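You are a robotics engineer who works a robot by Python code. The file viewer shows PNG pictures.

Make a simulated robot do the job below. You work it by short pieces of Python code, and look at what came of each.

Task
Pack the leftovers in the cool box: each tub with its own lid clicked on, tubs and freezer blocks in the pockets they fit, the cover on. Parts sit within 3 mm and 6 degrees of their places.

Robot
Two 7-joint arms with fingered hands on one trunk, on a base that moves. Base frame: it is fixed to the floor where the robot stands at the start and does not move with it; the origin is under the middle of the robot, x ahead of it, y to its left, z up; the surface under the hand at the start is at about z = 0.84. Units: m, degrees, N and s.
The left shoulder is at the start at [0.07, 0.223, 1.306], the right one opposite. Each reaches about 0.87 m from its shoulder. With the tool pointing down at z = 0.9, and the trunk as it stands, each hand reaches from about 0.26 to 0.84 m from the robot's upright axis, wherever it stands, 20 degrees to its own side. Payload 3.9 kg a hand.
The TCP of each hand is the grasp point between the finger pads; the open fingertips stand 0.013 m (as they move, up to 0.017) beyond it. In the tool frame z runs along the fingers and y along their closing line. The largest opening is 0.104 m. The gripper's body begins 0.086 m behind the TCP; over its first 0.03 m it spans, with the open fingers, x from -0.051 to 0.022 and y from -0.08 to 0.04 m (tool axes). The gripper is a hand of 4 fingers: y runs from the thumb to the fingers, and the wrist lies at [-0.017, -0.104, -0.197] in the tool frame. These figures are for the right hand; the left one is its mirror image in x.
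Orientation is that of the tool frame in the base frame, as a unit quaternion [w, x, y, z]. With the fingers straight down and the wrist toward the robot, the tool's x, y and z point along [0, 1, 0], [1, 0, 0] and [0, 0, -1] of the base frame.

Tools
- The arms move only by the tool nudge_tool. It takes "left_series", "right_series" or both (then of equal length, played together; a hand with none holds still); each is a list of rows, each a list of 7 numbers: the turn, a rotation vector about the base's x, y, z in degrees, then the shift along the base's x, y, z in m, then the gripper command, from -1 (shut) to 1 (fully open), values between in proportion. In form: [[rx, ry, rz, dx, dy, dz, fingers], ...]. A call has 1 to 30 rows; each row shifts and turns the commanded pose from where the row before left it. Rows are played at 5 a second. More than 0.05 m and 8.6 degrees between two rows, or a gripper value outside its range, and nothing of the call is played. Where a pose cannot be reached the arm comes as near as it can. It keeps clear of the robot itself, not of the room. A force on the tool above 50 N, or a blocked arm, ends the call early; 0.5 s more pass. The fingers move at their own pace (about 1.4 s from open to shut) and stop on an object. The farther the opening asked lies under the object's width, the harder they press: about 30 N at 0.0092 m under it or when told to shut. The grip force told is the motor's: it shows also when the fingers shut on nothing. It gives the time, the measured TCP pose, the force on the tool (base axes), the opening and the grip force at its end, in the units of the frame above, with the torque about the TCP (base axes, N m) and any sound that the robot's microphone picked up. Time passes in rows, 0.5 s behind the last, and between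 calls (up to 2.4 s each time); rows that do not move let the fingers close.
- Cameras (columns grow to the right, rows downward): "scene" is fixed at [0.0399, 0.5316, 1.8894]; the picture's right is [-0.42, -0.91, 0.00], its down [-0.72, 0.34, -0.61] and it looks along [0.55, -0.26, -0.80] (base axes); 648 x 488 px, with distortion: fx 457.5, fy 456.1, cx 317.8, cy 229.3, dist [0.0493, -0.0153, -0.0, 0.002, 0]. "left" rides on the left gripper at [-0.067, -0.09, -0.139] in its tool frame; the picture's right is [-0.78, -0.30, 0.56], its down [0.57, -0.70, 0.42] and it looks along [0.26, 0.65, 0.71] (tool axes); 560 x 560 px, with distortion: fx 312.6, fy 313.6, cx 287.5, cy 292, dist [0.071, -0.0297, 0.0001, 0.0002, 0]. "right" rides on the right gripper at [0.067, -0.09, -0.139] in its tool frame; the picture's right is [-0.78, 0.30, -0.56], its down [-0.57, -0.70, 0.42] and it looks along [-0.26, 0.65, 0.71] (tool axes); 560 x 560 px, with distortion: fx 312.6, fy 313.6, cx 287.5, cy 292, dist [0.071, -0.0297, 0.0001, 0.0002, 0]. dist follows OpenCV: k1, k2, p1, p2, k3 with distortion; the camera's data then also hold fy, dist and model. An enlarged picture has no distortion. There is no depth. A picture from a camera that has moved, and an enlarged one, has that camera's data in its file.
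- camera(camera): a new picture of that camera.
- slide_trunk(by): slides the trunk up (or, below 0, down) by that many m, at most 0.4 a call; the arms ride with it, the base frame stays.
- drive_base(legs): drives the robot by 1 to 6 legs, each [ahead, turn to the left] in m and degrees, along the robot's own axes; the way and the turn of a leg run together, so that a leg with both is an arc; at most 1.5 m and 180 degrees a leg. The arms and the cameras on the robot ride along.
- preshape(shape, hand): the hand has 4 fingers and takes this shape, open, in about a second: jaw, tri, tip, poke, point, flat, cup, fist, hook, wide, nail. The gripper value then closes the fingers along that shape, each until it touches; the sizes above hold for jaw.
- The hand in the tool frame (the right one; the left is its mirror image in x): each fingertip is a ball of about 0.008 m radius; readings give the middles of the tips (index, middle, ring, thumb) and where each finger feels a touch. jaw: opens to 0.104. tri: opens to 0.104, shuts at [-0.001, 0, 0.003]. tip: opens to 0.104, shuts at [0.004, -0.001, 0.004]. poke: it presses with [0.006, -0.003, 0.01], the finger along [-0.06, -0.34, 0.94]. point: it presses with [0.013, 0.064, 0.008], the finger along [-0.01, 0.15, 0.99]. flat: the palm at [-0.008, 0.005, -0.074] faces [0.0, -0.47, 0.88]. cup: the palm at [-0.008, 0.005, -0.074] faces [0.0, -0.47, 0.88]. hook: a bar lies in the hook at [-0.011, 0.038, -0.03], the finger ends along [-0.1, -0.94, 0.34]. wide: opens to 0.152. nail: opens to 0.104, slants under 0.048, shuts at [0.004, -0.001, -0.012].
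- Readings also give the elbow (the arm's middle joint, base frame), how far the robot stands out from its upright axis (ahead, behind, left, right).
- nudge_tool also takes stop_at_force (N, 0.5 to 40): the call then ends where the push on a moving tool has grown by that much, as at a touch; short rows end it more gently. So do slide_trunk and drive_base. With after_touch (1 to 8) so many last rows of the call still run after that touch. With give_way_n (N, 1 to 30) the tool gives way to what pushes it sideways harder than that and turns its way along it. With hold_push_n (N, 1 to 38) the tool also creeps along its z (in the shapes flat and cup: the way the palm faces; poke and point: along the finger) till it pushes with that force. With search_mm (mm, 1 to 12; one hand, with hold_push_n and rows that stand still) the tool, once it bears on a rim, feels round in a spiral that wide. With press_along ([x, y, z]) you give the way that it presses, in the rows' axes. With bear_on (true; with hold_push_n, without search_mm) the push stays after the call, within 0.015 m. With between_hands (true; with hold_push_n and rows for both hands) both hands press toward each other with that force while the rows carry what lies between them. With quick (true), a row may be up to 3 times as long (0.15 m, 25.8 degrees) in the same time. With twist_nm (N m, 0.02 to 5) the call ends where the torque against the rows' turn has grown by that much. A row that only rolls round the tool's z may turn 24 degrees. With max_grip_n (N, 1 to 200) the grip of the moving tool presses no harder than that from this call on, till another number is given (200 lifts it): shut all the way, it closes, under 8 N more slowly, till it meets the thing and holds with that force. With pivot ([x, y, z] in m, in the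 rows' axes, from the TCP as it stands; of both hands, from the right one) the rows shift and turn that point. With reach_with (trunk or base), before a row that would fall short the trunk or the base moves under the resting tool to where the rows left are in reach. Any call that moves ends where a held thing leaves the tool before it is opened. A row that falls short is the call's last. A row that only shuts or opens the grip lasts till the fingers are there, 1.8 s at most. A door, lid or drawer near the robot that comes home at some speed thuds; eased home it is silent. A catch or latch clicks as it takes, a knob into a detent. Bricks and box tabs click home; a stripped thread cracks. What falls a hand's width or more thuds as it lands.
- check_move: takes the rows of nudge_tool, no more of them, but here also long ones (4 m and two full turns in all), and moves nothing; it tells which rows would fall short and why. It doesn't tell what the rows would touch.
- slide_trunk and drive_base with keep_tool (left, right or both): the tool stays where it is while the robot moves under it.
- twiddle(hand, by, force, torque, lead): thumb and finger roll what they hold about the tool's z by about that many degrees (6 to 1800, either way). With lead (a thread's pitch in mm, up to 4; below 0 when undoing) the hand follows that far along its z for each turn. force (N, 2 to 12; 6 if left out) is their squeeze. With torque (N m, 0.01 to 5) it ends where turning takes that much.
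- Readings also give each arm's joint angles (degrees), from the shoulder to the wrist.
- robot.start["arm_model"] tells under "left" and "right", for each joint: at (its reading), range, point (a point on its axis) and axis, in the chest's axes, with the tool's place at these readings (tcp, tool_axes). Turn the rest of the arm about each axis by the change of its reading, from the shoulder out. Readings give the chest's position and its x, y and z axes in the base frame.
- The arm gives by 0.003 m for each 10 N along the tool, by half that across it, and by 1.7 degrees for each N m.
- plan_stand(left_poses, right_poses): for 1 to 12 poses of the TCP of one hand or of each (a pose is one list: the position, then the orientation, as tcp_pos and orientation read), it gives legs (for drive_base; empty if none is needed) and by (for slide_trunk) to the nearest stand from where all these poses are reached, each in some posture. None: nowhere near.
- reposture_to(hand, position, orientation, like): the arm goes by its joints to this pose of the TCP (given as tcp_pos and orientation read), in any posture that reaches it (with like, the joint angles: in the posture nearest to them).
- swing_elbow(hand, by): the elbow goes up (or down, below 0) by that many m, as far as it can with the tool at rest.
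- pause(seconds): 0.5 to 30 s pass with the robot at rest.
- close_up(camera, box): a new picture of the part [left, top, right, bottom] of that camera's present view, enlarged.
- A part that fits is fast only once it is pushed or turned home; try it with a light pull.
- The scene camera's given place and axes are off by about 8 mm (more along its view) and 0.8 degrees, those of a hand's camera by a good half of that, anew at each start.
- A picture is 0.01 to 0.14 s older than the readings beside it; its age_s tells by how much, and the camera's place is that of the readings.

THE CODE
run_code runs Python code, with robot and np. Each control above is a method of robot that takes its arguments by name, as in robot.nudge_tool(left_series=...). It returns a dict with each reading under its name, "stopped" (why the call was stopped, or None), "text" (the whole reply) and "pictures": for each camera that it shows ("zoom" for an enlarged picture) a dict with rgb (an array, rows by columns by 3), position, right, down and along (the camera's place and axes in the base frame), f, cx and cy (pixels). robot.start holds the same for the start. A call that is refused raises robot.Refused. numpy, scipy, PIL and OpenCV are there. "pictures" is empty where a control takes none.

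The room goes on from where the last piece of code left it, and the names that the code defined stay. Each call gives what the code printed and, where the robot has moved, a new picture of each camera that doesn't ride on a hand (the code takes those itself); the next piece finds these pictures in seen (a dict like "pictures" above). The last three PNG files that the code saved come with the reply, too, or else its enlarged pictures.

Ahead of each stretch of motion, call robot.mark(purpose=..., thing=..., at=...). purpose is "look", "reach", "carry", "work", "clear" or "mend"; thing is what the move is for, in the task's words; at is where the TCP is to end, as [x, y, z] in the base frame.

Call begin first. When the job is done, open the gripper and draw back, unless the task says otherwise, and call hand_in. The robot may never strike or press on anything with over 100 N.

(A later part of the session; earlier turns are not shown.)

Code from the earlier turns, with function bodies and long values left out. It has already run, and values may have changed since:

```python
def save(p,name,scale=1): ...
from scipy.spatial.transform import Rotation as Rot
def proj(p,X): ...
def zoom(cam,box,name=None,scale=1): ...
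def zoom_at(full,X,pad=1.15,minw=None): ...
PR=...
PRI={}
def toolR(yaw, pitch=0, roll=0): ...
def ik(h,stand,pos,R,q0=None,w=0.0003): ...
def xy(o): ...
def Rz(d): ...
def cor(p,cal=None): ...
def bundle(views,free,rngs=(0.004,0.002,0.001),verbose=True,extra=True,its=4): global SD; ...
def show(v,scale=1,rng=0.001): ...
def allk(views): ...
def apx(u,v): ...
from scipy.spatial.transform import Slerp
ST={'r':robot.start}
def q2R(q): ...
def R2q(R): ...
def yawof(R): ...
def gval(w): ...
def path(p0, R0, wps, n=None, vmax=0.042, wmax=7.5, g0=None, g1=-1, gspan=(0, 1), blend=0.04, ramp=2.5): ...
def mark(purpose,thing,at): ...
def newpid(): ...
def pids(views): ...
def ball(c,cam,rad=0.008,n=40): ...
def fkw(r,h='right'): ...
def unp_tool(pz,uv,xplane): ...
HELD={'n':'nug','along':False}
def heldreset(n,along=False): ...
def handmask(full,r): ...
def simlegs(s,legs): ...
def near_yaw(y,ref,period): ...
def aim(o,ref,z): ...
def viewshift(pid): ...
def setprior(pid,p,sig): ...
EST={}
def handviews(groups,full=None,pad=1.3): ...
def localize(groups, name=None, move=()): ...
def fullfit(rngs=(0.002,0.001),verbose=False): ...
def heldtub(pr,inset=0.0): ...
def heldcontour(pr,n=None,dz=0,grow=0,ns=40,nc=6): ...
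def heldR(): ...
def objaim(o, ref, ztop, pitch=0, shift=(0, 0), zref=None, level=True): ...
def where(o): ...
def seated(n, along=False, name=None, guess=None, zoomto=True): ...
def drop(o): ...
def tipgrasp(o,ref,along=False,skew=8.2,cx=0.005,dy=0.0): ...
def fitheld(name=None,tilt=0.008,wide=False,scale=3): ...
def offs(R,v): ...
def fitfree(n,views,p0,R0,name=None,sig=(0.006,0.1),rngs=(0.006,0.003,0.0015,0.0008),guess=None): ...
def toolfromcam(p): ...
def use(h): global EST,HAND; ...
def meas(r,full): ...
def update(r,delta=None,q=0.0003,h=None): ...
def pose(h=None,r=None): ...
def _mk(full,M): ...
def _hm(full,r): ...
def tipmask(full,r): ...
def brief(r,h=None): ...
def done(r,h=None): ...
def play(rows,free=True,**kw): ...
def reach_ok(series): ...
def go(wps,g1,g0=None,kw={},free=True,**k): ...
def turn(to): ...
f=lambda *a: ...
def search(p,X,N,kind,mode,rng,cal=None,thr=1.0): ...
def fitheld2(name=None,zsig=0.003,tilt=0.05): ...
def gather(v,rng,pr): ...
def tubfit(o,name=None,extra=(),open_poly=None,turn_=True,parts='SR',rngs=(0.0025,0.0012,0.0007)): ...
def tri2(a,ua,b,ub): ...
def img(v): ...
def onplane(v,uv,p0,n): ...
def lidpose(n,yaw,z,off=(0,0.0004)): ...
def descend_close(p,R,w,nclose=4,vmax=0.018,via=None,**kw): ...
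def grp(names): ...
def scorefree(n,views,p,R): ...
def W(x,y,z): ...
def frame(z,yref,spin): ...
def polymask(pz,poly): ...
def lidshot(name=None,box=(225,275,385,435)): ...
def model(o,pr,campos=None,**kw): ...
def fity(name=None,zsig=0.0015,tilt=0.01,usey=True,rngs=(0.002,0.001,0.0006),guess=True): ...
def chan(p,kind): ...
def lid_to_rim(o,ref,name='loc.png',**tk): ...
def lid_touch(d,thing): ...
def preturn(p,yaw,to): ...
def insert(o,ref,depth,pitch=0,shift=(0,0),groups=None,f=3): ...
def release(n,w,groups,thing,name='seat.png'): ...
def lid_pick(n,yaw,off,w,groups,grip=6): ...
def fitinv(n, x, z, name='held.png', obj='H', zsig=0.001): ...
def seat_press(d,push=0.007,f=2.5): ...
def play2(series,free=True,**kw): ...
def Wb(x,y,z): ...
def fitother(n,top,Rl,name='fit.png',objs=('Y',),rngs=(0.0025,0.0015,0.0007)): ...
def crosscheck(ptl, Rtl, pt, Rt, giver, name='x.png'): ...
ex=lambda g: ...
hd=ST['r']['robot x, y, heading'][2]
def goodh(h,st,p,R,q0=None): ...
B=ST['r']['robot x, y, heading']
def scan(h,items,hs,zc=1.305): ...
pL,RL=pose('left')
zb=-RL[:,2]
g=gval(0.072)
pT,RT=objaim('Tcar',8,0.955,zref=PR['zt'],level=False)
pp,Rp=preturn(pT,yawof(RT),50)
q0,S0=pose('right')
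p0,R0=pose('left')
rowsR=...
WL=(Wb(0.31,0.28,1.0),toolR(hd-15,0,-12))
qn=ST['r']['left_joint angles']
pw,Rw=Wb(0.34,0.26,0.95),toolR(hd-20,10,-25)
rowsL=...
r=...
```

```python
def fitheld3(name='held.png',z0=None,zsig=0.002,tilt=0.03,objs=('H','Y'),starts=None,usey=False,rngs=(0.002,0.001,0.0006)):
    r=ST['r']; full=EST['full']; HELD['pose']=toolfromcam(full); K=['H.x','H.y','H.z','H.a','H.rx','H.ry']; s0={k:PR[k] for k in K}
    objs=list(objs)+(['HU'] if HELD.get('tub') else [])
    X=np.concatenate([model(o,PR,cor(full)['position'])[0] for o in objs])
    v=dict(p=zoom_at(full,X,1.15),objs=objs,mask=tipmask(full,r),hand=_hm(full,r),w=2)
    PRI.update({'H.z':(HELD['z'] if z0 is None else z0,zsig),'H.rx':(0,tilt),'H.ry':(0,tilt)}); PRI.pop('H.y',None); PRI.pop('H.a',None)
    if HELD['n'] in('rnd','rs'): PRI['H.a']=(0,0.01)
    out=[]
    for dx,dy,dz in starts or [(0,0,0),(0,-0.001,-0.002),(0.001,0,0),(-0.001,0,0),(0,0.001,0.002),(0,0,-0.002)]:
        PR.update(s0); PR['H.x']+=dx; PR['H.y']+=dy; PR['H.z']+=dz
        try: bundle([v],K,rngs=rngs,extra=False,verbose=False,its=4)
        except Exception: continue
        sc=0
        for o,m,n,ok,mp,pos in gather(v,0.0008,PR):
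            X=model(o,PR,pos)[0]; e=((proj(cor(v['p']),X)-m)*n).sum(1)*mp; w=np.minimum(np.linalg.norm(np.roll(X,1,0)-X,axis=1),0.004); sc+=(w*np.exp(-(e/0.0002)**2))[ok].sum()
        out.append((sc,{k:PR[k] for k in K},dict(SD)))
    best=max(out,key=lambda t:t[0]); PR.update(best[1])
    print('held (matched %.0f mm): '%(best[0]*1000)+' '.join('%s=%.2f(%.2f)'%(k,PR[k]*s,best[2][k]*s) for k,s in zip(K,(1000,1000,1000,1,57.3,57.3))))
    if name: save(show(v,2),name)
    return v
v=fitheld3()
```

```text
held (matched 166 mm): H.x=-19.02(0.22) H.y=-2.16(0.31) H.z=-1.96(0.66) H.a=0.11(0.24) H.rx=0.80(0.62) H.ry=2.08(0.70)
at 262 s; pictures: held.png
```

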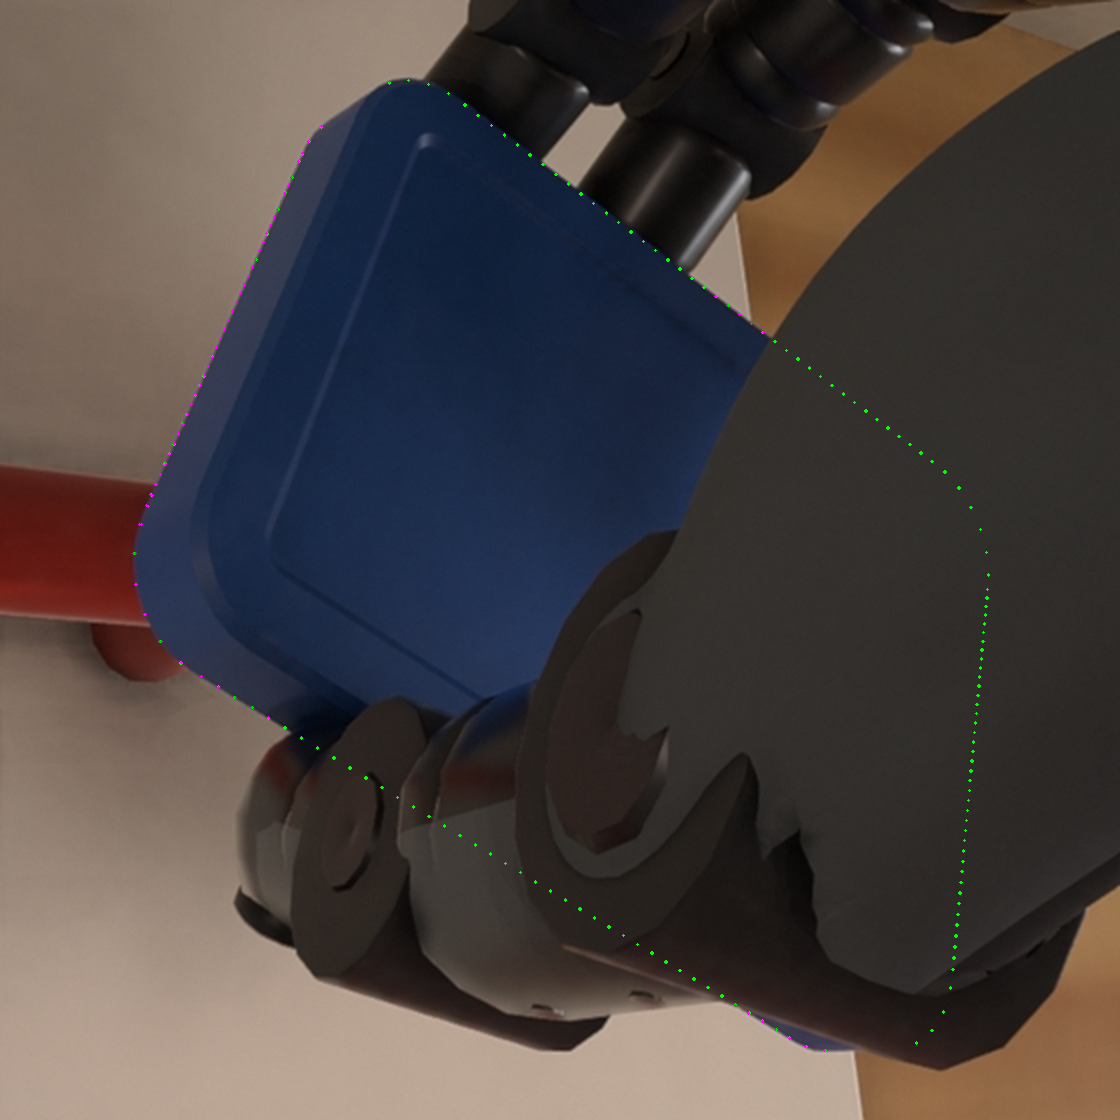

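```python
HELD['z']=-0.002
r=turn(50)
v=fitheld3()
vs=tubfit('Tcar','loc.png',extra=[['Trnd'],['Trs']],parts='SRU',rngs=(0.005,0.0025,0.0012,0.0007))
save(EST['full'],'r.png',2)
```

```text
t 263.7 stop=None right [0.8419 0.7133 0.9523] F [-0.5, -0.5, -0.4] T [-0.01, -0.01, 0.0] open 0.0524 grip 12.2 
  q [40.6, 31.0, -35.9, 69.8, 12.4, -78.3, 74.0] elbow [0.6029, 0.3635, 1.1327] base [0.1649, 0.35, 50.5] chest z 1.3066
   right_touch : [[0.0095, 0.0286, 0.0039], [-0.0108, 0.0282, 0.0037], None, [0.0007, -0.0319, 0.0029]]
   est right [0.842  0.715  0.9529] yaw 8.48
   est left [0.1829 0.7743 0.9471] yaw 28.08
held (matched 132 mm): H.x=-19.21(0.26) H.y=-1.58(0.37) H.z=-1.55(0.76) H.a=0.07(0.26) H.rx=1.14(0.70) H.ry=0.83(0.96)
v57_ Rcar:47/0.02 Ucar:70/0.15 Srnd:22/0.17 Rrnd:18/0.16 Urnd:31/0.11
localized [0.8423 0.715  0.9528] shift mm [ 0.31 -0.04 -0.07] rot [-0.02  0.01  0.04] sd [0.27 0.3  0.41] turn -0.08
at 264 s; pictures: scene, held.png, loc.png, r.png
```

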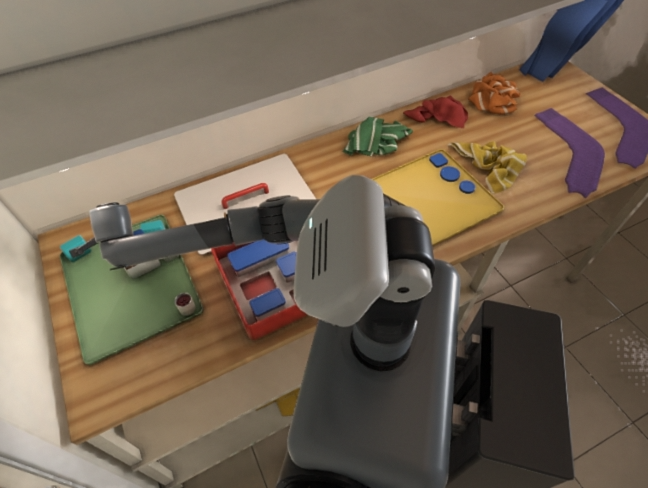

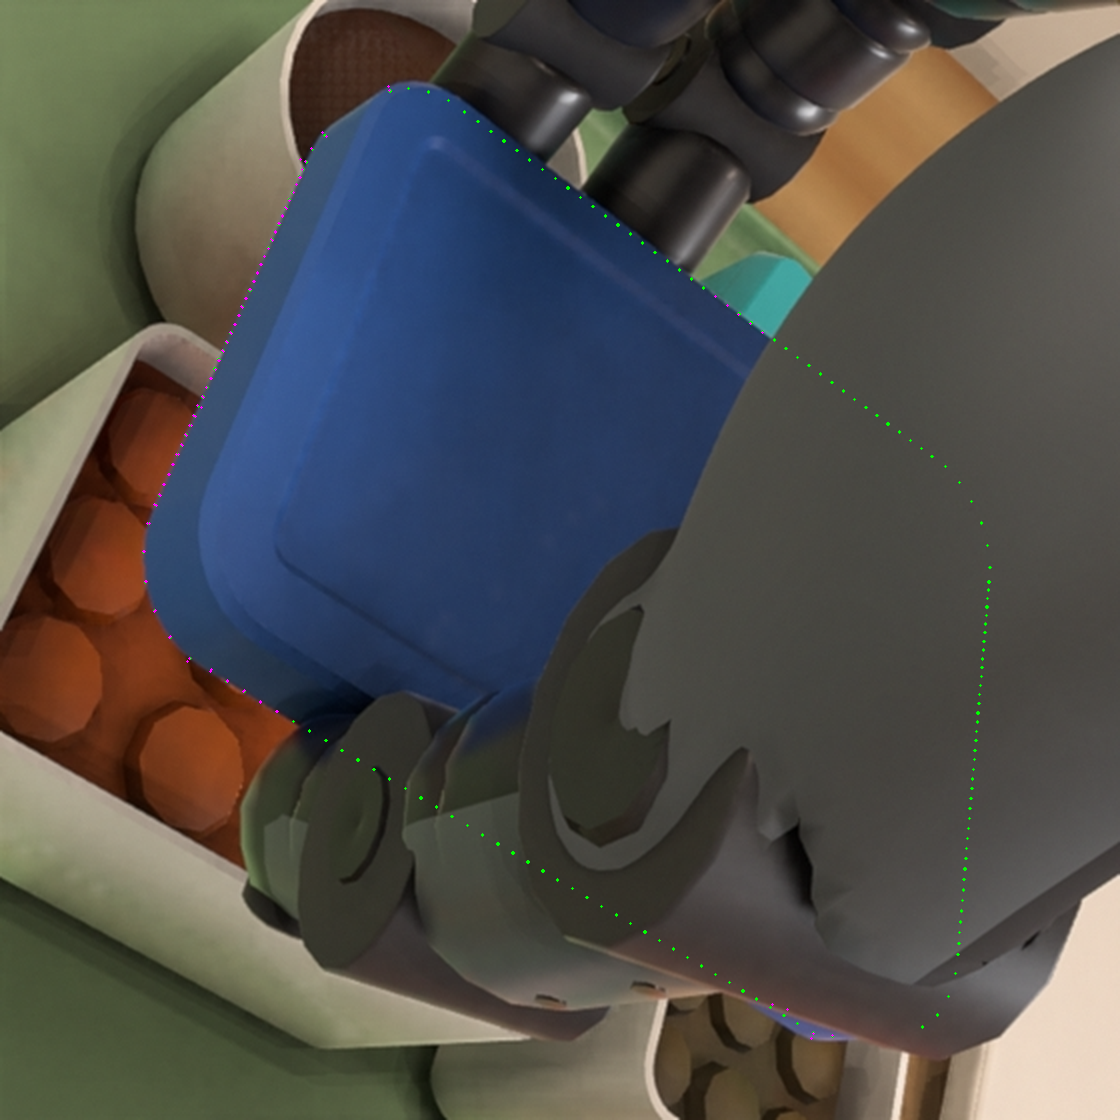

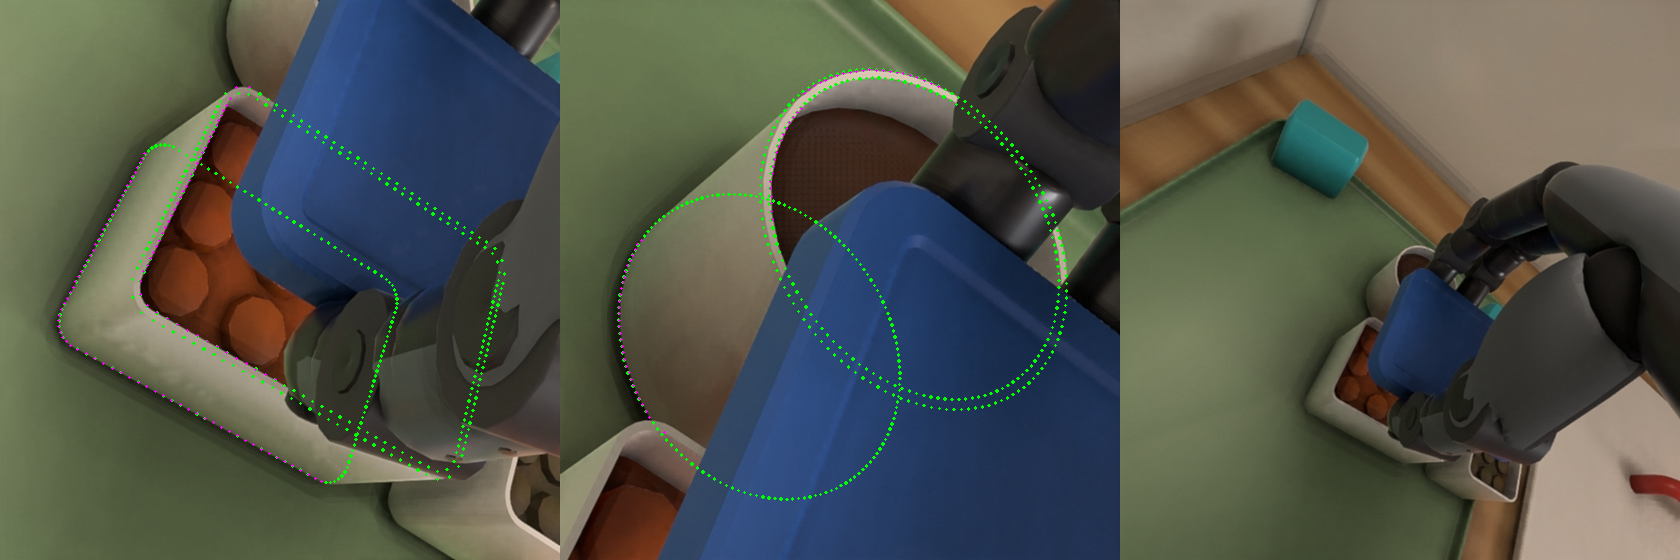

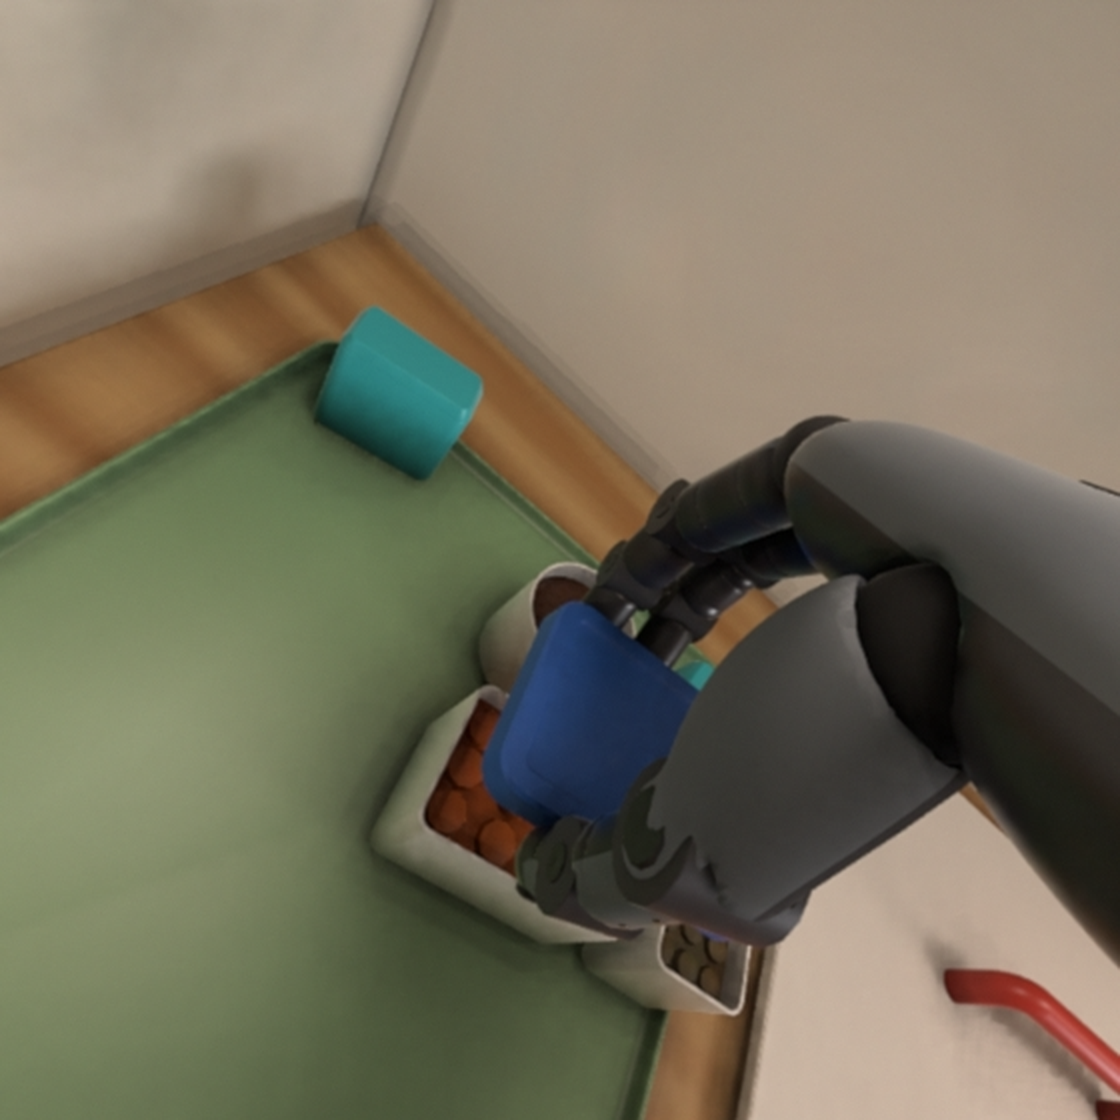

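```python
K2V=dict(p=zoom('right',[145,145,250,250]),pid=vs[0]['pid'])
PR.update({'H.x':-0.0191,'H.y':-0.0019,'H.z':-0.0018,'H.a':0.1,'H.rx':0.017,'H.ry':0.027}); HELD['z']=-0.0018
def lid_to_rim2(o,ref,name='loc.png',ztop=0.909,**tk):
    p,R=objaim(o,ref,ztop,zref=PR['zt'],level=False)
    r=go([(p+[0,0,0.008],R),(p,R)],-1,vmax=0.02,blend=0.008)
    vs=tubfit(o,name,parts='SRU' if False else 'U',**tk); fitheld3(zsig=0.0007)
    p,R=objaim(o,ref,ztop,zref=PR['zt'],level=False); d=p-EST['p']; print('to go mm',(d*1000).round(2),np.degrees(Rot.from_matrix(R@EST['R'].T).as_rotvec()).round(2))
    return d
d=lid_to_rim2('Tcar',8,extra=[['Srnd','Rrnd','Urnd']])
save(EST['full'],'r.png',2)
```

```text
t 264.9 stop=None right [0.8406 0.7108 0.9071] F [-0.8, -0.2, 0.7] T [0.01, -0.03, 0.0] open 0.0524 grip 12.2 
  q [39.1, 28.8, -37.7, 64.2, 10.4, -72.5, 75.9] elbow [0.5915, 0.3628, 1.1246] base [0.1649, 0.35, 50.5] chest z 1.3066
   right_touch : [[0.0095, 0.0285, 0.0044], [-0.0114, 0.0277, 0.0043], None, [-0.0005, -0.0319, 0.0029]]
   reading minus reckoning mm [-0.3 -0.9  0.7]
   est [0.8414 0.7126 0.9075] yaw 8.50 [-0.0041 -0.     -1.    ] tips [[0.0102, 0.033, 0.0037], [-0.0108, 0.0325, 0.0038], [-0.0301, -0.0053, -0.0626], [0.0, -0.0376, 0.0029]]
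v58_ Ucar:53/0.08 Srnd:18/0.10 Rrnd:19/0.10 Urnd:22/0.09
localized [0.8412 0.7125 0.9076] shift mm [-0.21 -0.07  0.05] rot [-0.    0.01  0.03] sd [0.26 0.28 0.49] turn 0.00
held (matched 153 mm): H.x=-19.04(0.18) H.y=-1.94(0.26) H.z=-1.74(0.52) H.a=0.13(0.25) H.rx=0.91(0.58) H.ry=2.17(0.74)
to go mm [ 0.37  0.39 -0.29] [ 0.   -0.24 -0.21]
at 265 s; pictures: scene, loc.png, held.png, r.png
```

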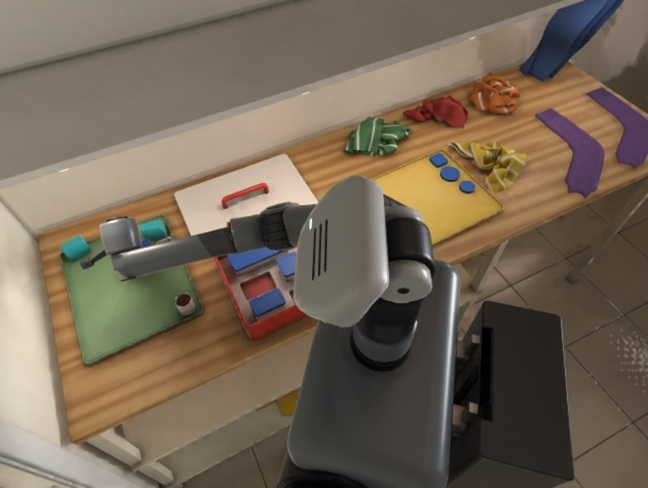

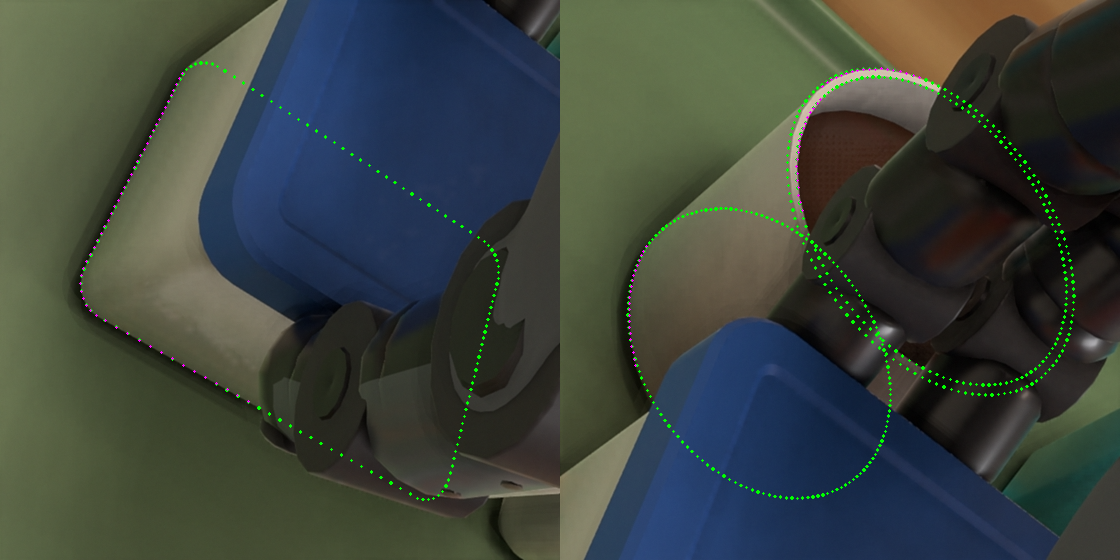

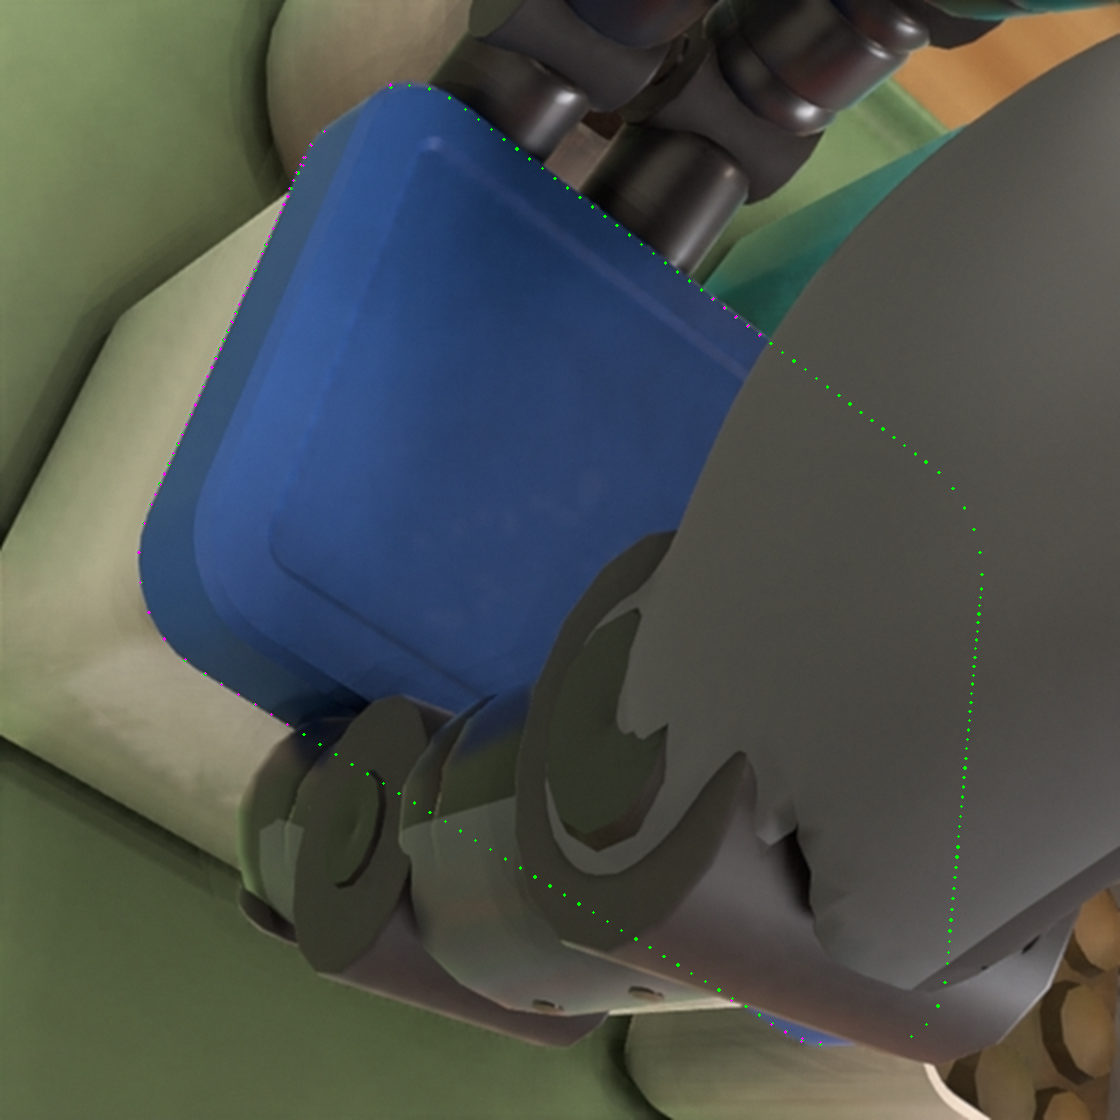

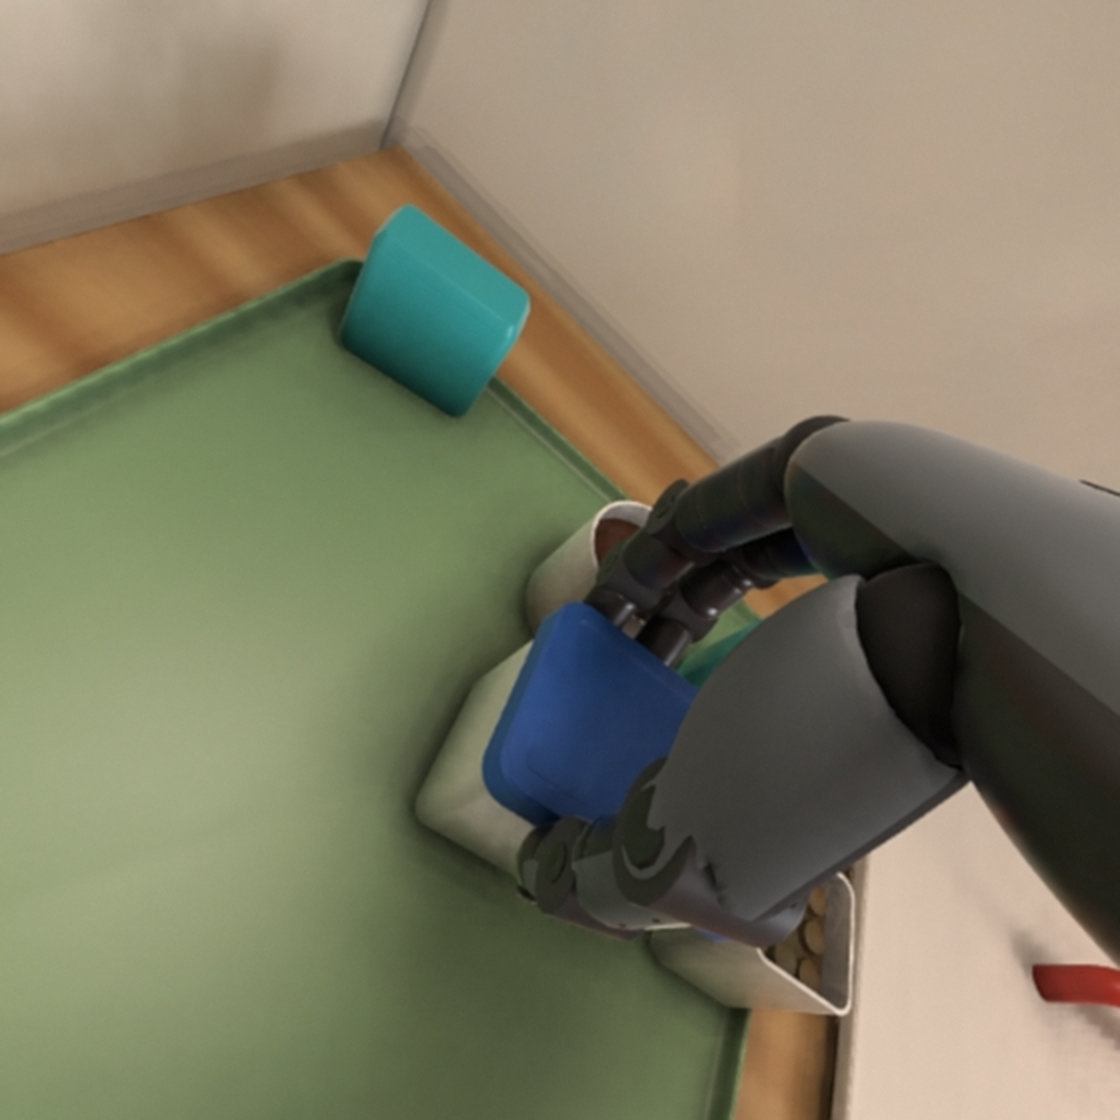

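```python
K2W=dict(p=zoom('right',[160,95,280,215]),pid='v58_')
mark('work','lid of the carrot tub',EST['p']+d-[0,0,0.0105])
rows=[[0,0,0,d[0]*0.8,d[1]*0.8,-0.002,-1],[0,0,0,0,0,-0.003,-1],[0,0,0,0,0,-0.0025,-1]]+[[0,0,0,0,0,-0.0015,-1]]*5
r=play(rows,stop_at_force=3); v=fitheld3(zsig=0.001)
vs=tubfit('Tcar','loc.png',parts='U',extra=[['Srnd','Rrnd','Urnd']],turn_=False)
print('lid top',(EST['p']+EST['R']@[PR['H.x'],PR['H.y'],PR['H.z']]).round(4),xy('Tcar'),r.get('heard'))
```

```text
t 267.1 stop=stopped in row 8 (right hand): the force on the tool changed by as much as was asked; the commanded pose now lies on the row's line, as far along as the tool got right [0.8412 0.7116 0.8943] F [0.2, 0.3, 0.3] T [-0.02, -0.01, -0.02] open 0.0528 grip 12.1 
  q [39.1, 28.0, -38.2, 62.1, 9.7, -70.7, 76.5] elbow [0.5925, 0.3655, 1.1208] base [0.1648, 0.35, 50.5] chest z 1.3058
   right_touch : [[0.0103, 0.0267, 0.0042], [-0.0114, 0.0272, 0.003], None, [0.0007, -0.032, 0.0036]]
   est [0.8411 0.713  0.8957] yaw 8.47 [-0.0021 -0.0015 -1.    ] tips [[0.0102, 0.033, 0.0037], [-0.0112, 0.0324, 0.0034], [-0.0294, -0.0038, -0.0636], [0.0006, -0.0385, 0.0024]]
held (matched 156 mm): H.x=-18.52(0.20) H.y=-2.42(0.28) H.z=-2.19(0.60) H.a=0.53(0.25) H.rx=-0.30(0.64) H.ry=0.51(0.74)
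v59_ Ucar:50/0.24 Srnd:15/0.11 Rrnd:17/0.23 Urnd:21/0.41
localized [0.8427 0.7125 0.8951] shift mm [ 1.63 -0.48 -0.62] rot [-0.01  0.01  0.05] sd [0.26 0.28 0.49] turn 0.00
lid top [0.8431 0.6938 0.8973] [0.8424306318531835, 0.693774326950881] None
at 267 s; pictures: scene, held.png, loc.png
```

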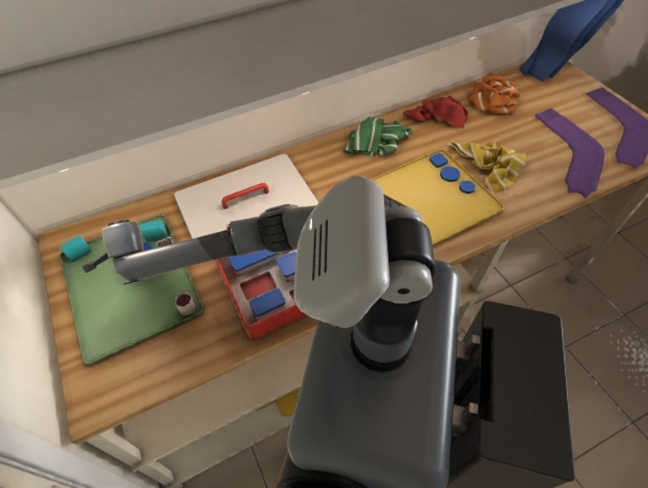

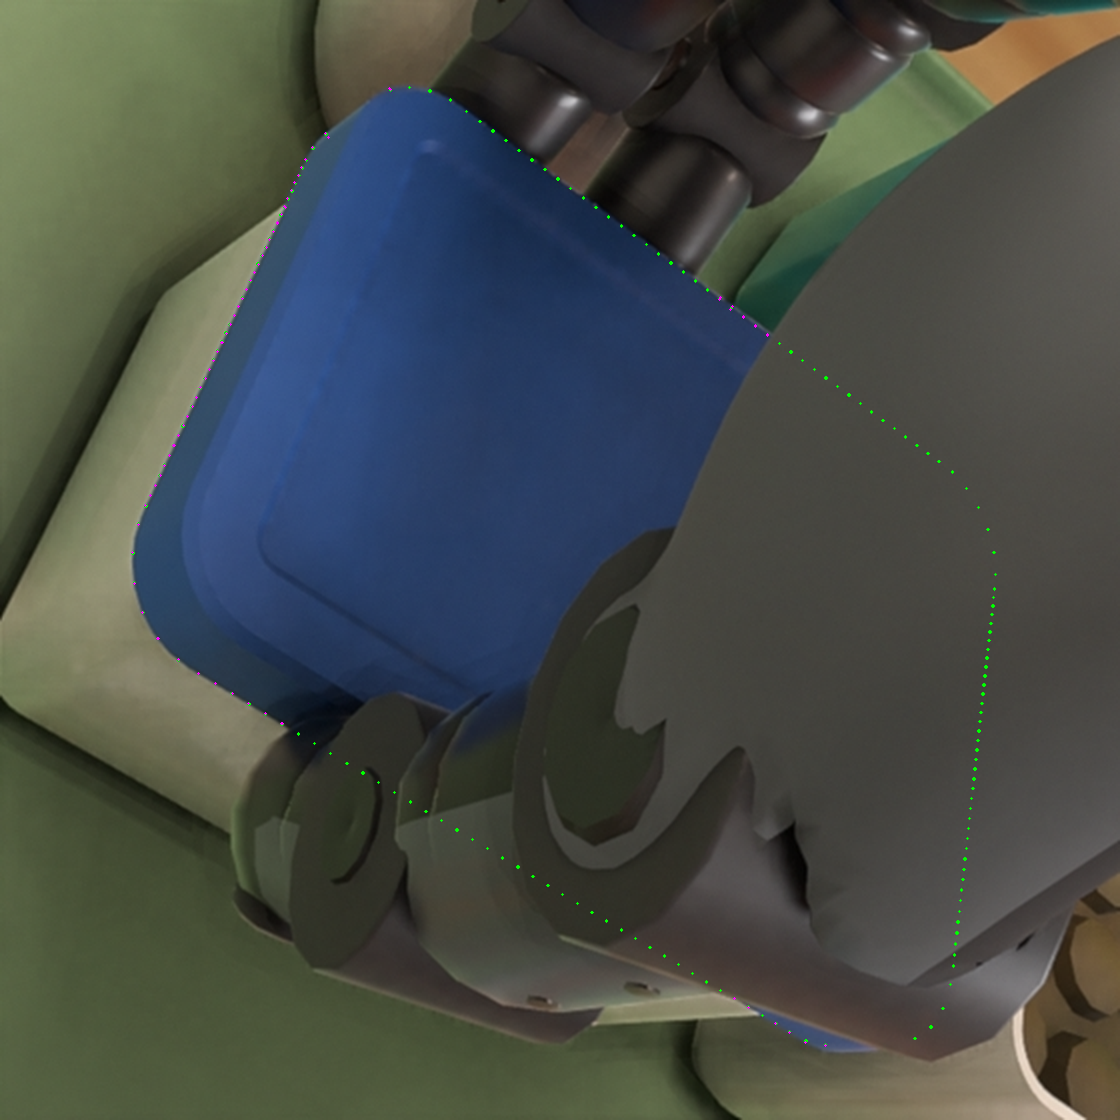

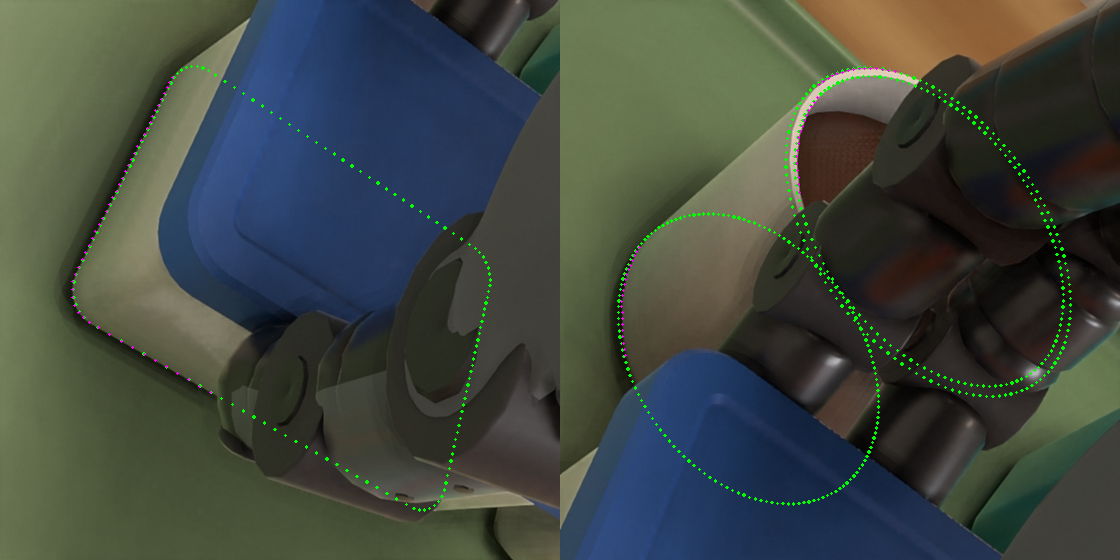

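```python
p,R=pose(); b=-R[:,1]
r=play([[0,0,0,*(b*0.0015),-1],[0,0,0,*(b*0.003),-1],[0,0,0,*(b*0.0015),-1]],stop_at_force=6)
v=fitheld3(zsig=0.001,name=None)
old0={k:PR[k] for k in ('Tcar.x','Tcar.y','Tcar.a')}
PR['Tcar.x']+=b[0]*0.006; PR['Tcar.y']+=b[1]*0.006
vs=tubfit('Tcar','loc.png',parts='U',turn_=False)
print('lid top',(EST['p']+EST['R']@[PR['H.x'],PR['H.y'],PR['H.z']]).round(4),xy('Tcar'))
```

```text
t 268.1 stop=None right [0.8369 0.7121 0.895 ] F [0.5, -0.7, 0.4] T [-0.02, -0.04, 0.01] open 0.0528 grip 12.1 
  q [38.5, 28.0, -38.1, 63.4, 9.4, -71.5, 76.8] elbow [0.5898, 0.3659, 1.1163] base [0.1649, 0.35, 50.5] chest z 1.3058
   right_touch : [[0.0088, 0.0264, 0.0034], [-0.0112, 0.0269, 0.0027], None, [0.001, -0.0317, 0.0028]]
   reading minus reckoning mm [-0.3  1.1  1.1]
   est [0.8367 0.712  0.8954] yaw 8.52 [-0.0027  0.0022 -1.    ] tips [[0.0102, 0.033, 0.0037], [-0.0112, 0.0324, 0.0034], [-0.0294, -0.0038, -0.0636], [0.0006, -0.0385, 0.0024]]
held (matched 158 mm): H.x=-18.49(0.20) H.y=-2.51(0.28) H.z=-2.33(0.62) H.a=0.60(0.25) H.rx=0.04(0.65) H.ry=0.67(0.71)
v60_ Ucar:50/0.10
localized [0.8363 0.7109 0.8955] shift mm [-0.4  -1.05  0.11] rot [ 0.   -0.    0.01] sd [0.42 0.54 1.38] turn 0.00
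lid top [0.8366 0.6922 0.8978] [np.float64(0.8364961575024072), np.float64(0.6928901223104956)]
at 268 s; pictures: scene, loc.png
```

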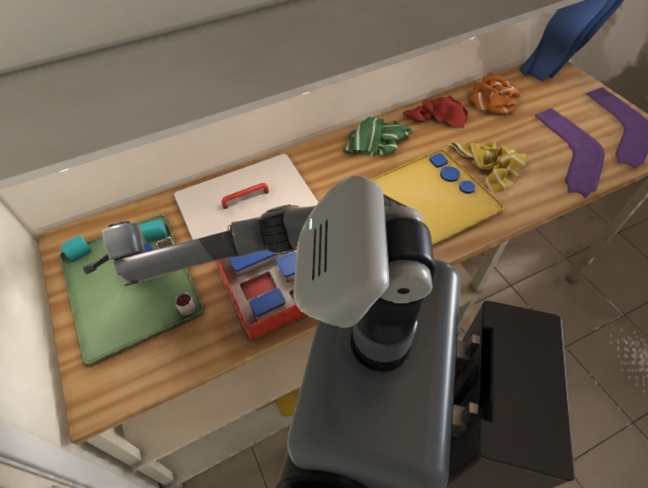

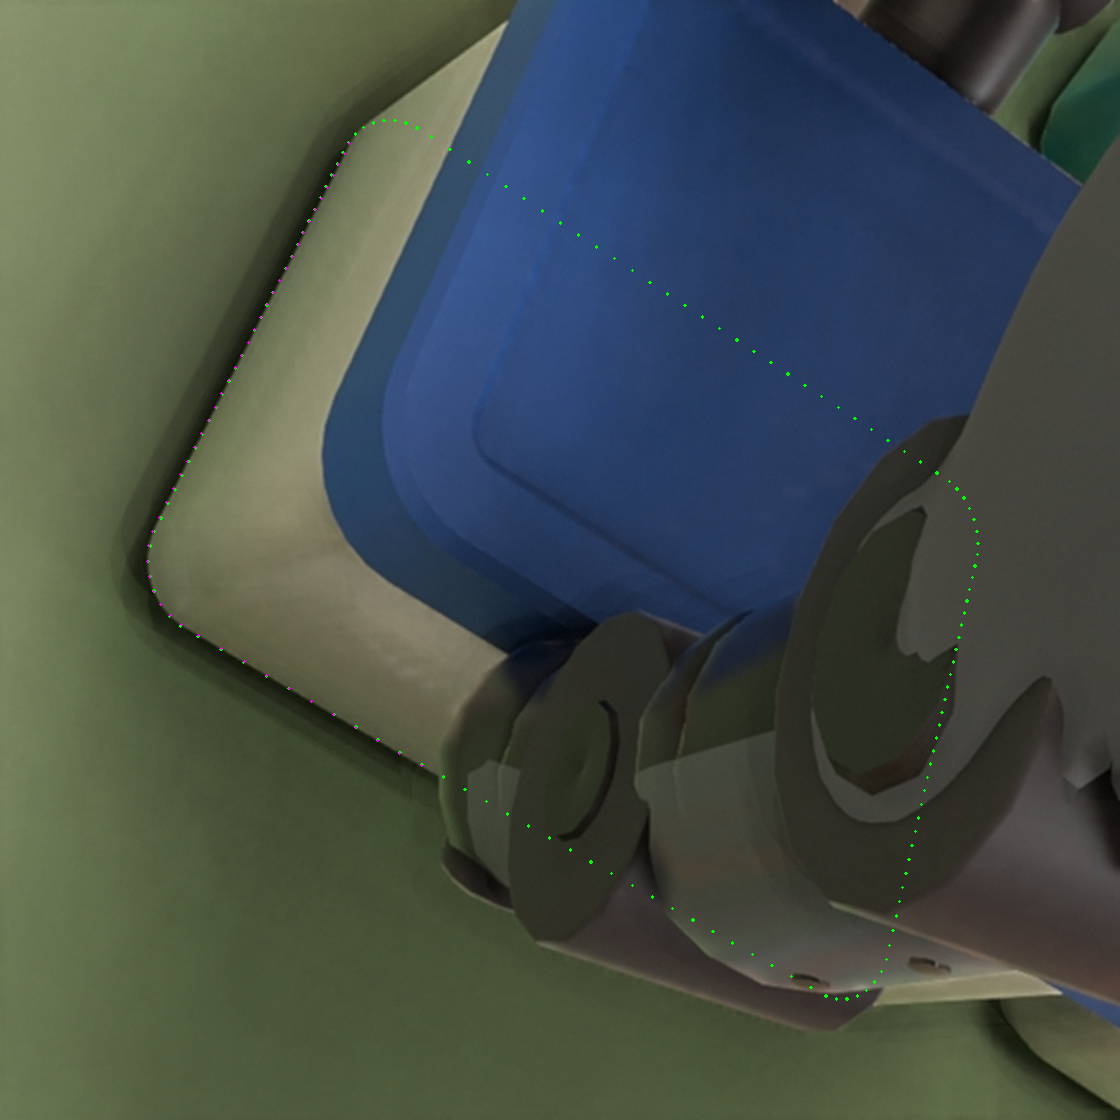

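```python
r=play([[0,0,0,0,0,0,-1]]*6,free=False,hold_push_n=19,max_grip_n=200)
print(r.get('heard'))
HELD['z']=-0.003
v=fitheld3(zsig=0.002)
```

```text
t 269.4 stop=None right [0.8361 0.7111 0.8923] F [0.4, -0.3, 18.5] T [-0.04, 0.07, -0.07] open 0.0472 grip 29.9 
  q [38.8, 27.3, -38.6, 61.6, 8.5, -70.2, 77.5] elbow [0.5886, 0.3665, 1.1182] base [0.1648, 0.35, 50.5] chest z 1.3046
   right_mean force : [0.26, -0.39, 12.01]
   right_touch : [[0.0107, 0.0269, 0.0046], [-0.0111, 0.0269, 0.0032], None, [-0.0008, -0.031, 0.0029]]
   heard : snap
   est [0.8361 0.7129 0.893 ] yaw 8.27 [ 0.0095  0.0046 -0.9999] tips [[0.0097, 0.0318, 0.004], [-0.0112, 0.0324, 0.0034], [-0.0294, -0.0038, -0.0636], [-0.0013, -0.037, 0.0032]]
snap
held (matched 141 mm): H.x=-19.32(0.45) H.y=-1.54(0.78) H.z=-3.52(1.37) H.a=-0.32(0.44) H.rx=-0.22(1.09) H.ry=0.02(1.16)
at 269 s; pictures: scene, held.png
```

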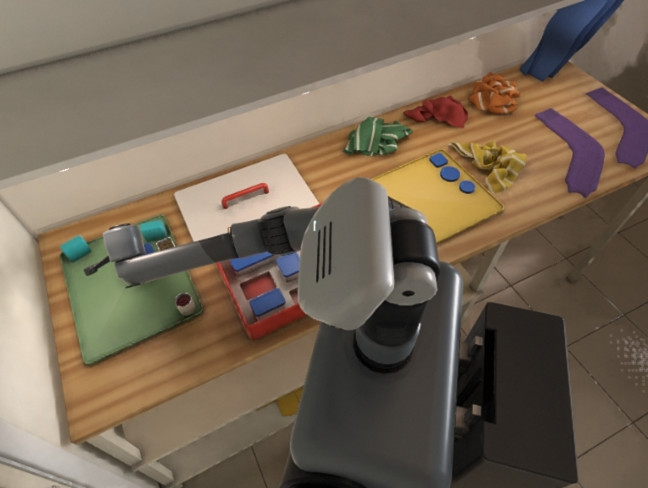

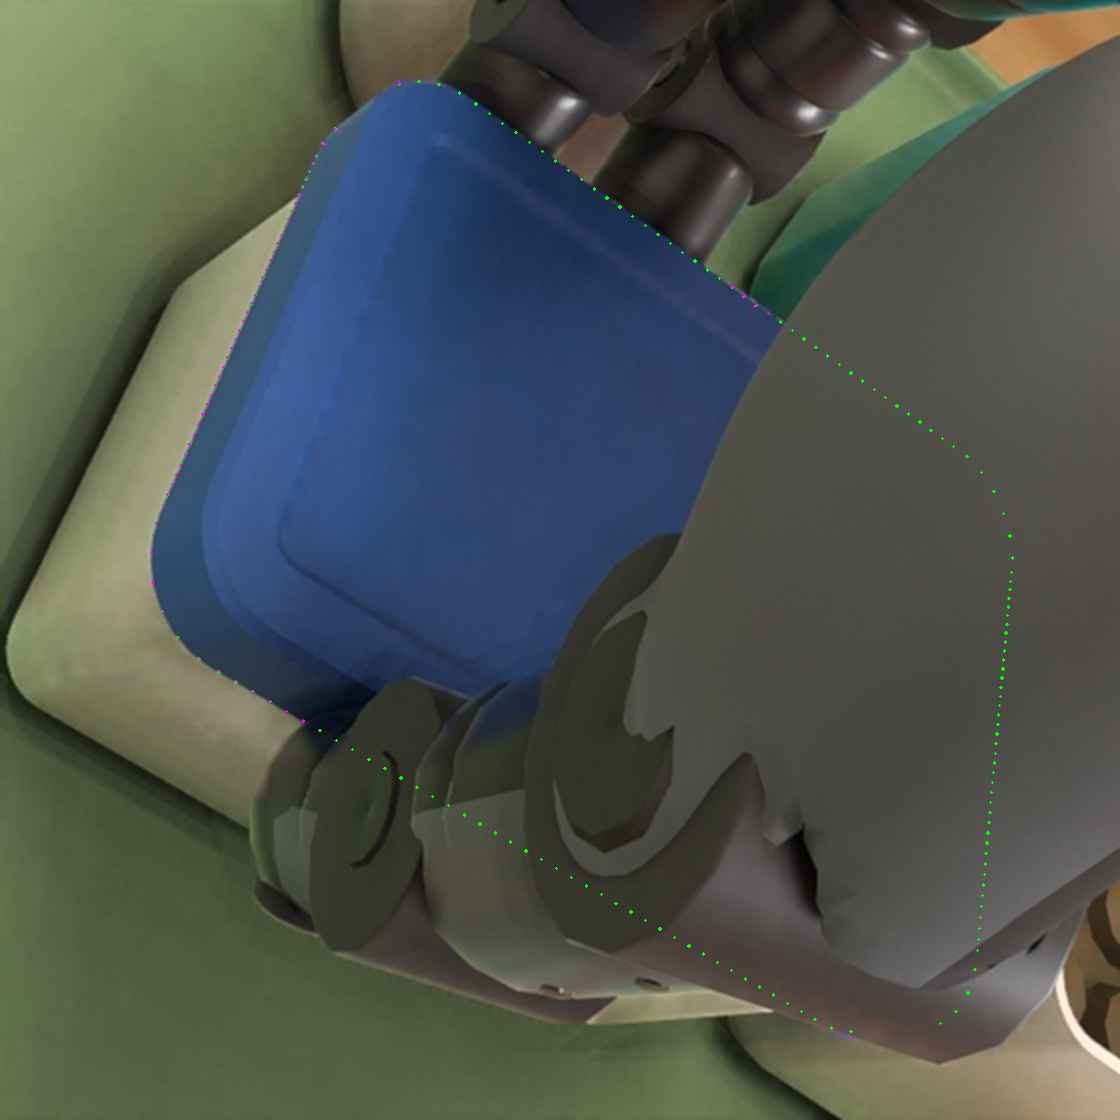

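```python
HELD.update(tub=True,z=-0.003); PR.update({'H.x':-0.0190,'H.y':-0.0018,'H.z':-0.003,'H.a':0,'H.rx':0,'H.ry':0})
p,R=objaim('Pcar',1.6,0.941); p0,R0=pose()
wps=[(p0+[0,0,0.05],R0),(np.r_[p0[:2]+[-0.015,-0.015],0.992],R0),(np.r_[p[:2]+[0.01,0.014],0.997],R),(p+[0,0,0.025],R),(p,R)]
rows,pts=path(p0-[0,0,0.008],R0,wps,g1=-1,vmax=0.036,blend=0.025); print(len(rows),pts.round(3)[[3,4,5,-6,-5,-4,-3]])
mark('carry','carrot tub',objaim('Pcar',1.6,0.907)[0])
if reach_ok({'right':rows}):
    r=play(rows,free=False,max_grip_n=20)
    fitheld('held.png',tilt=0.05,scale=2)
    save(EST['full'],'r.png',2)
```

```text
16 [[0.835 0.712 0.944]
 [0.826 0.703 0.975]
 [0.812 0.685 0.992]
 [0.69  0.523 0.996]
 [0.67  0.496 0.996]
 [0.651 0.471 0.992]
 [0.643 0.46  0.965]]
t 273.6 stop=None right [0.642  0.4547 0.9335] F [0.1, -0.7, 0.5] T [0.03, -0.01, 0.0] open 0.0481 grip 20.1 
  q [-17.3, 45.1, -27.9, 135.3, -7.9, -94.5, 88.5] elbow [0.4972, 0.0928, 1.095] base [0.1648, 0.35, 50.5] chest z 1.3044
   right_touch : [[0.0102, 0.0283, 0.0035], [-0.0112, 0.0286, 0.0037], None, [-0.0009, -0.0324, 0.0031]]
   est [0.6424 0.4562 0.9343] yaw 1.83 [-0.0119 -0.0045 -0.9999] tips [[0.0097, 0.0318, 0.004], [-0.0101, 0.0331, 0.0044], [-0.0294, -0.0038, -0.0636], [-0.0013, -0.037, 0.0032]]
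held (outline matched 141 mm): H.x=-18.85(0.17) H.y=-2.36(0.25) H.z=-2.99(0.50) H.a=-0.14(0.25) H.rx=0.78(0.25) H.ry=3.52(0.16)
at 274 s; pictures: scene, held.png, r.png
```

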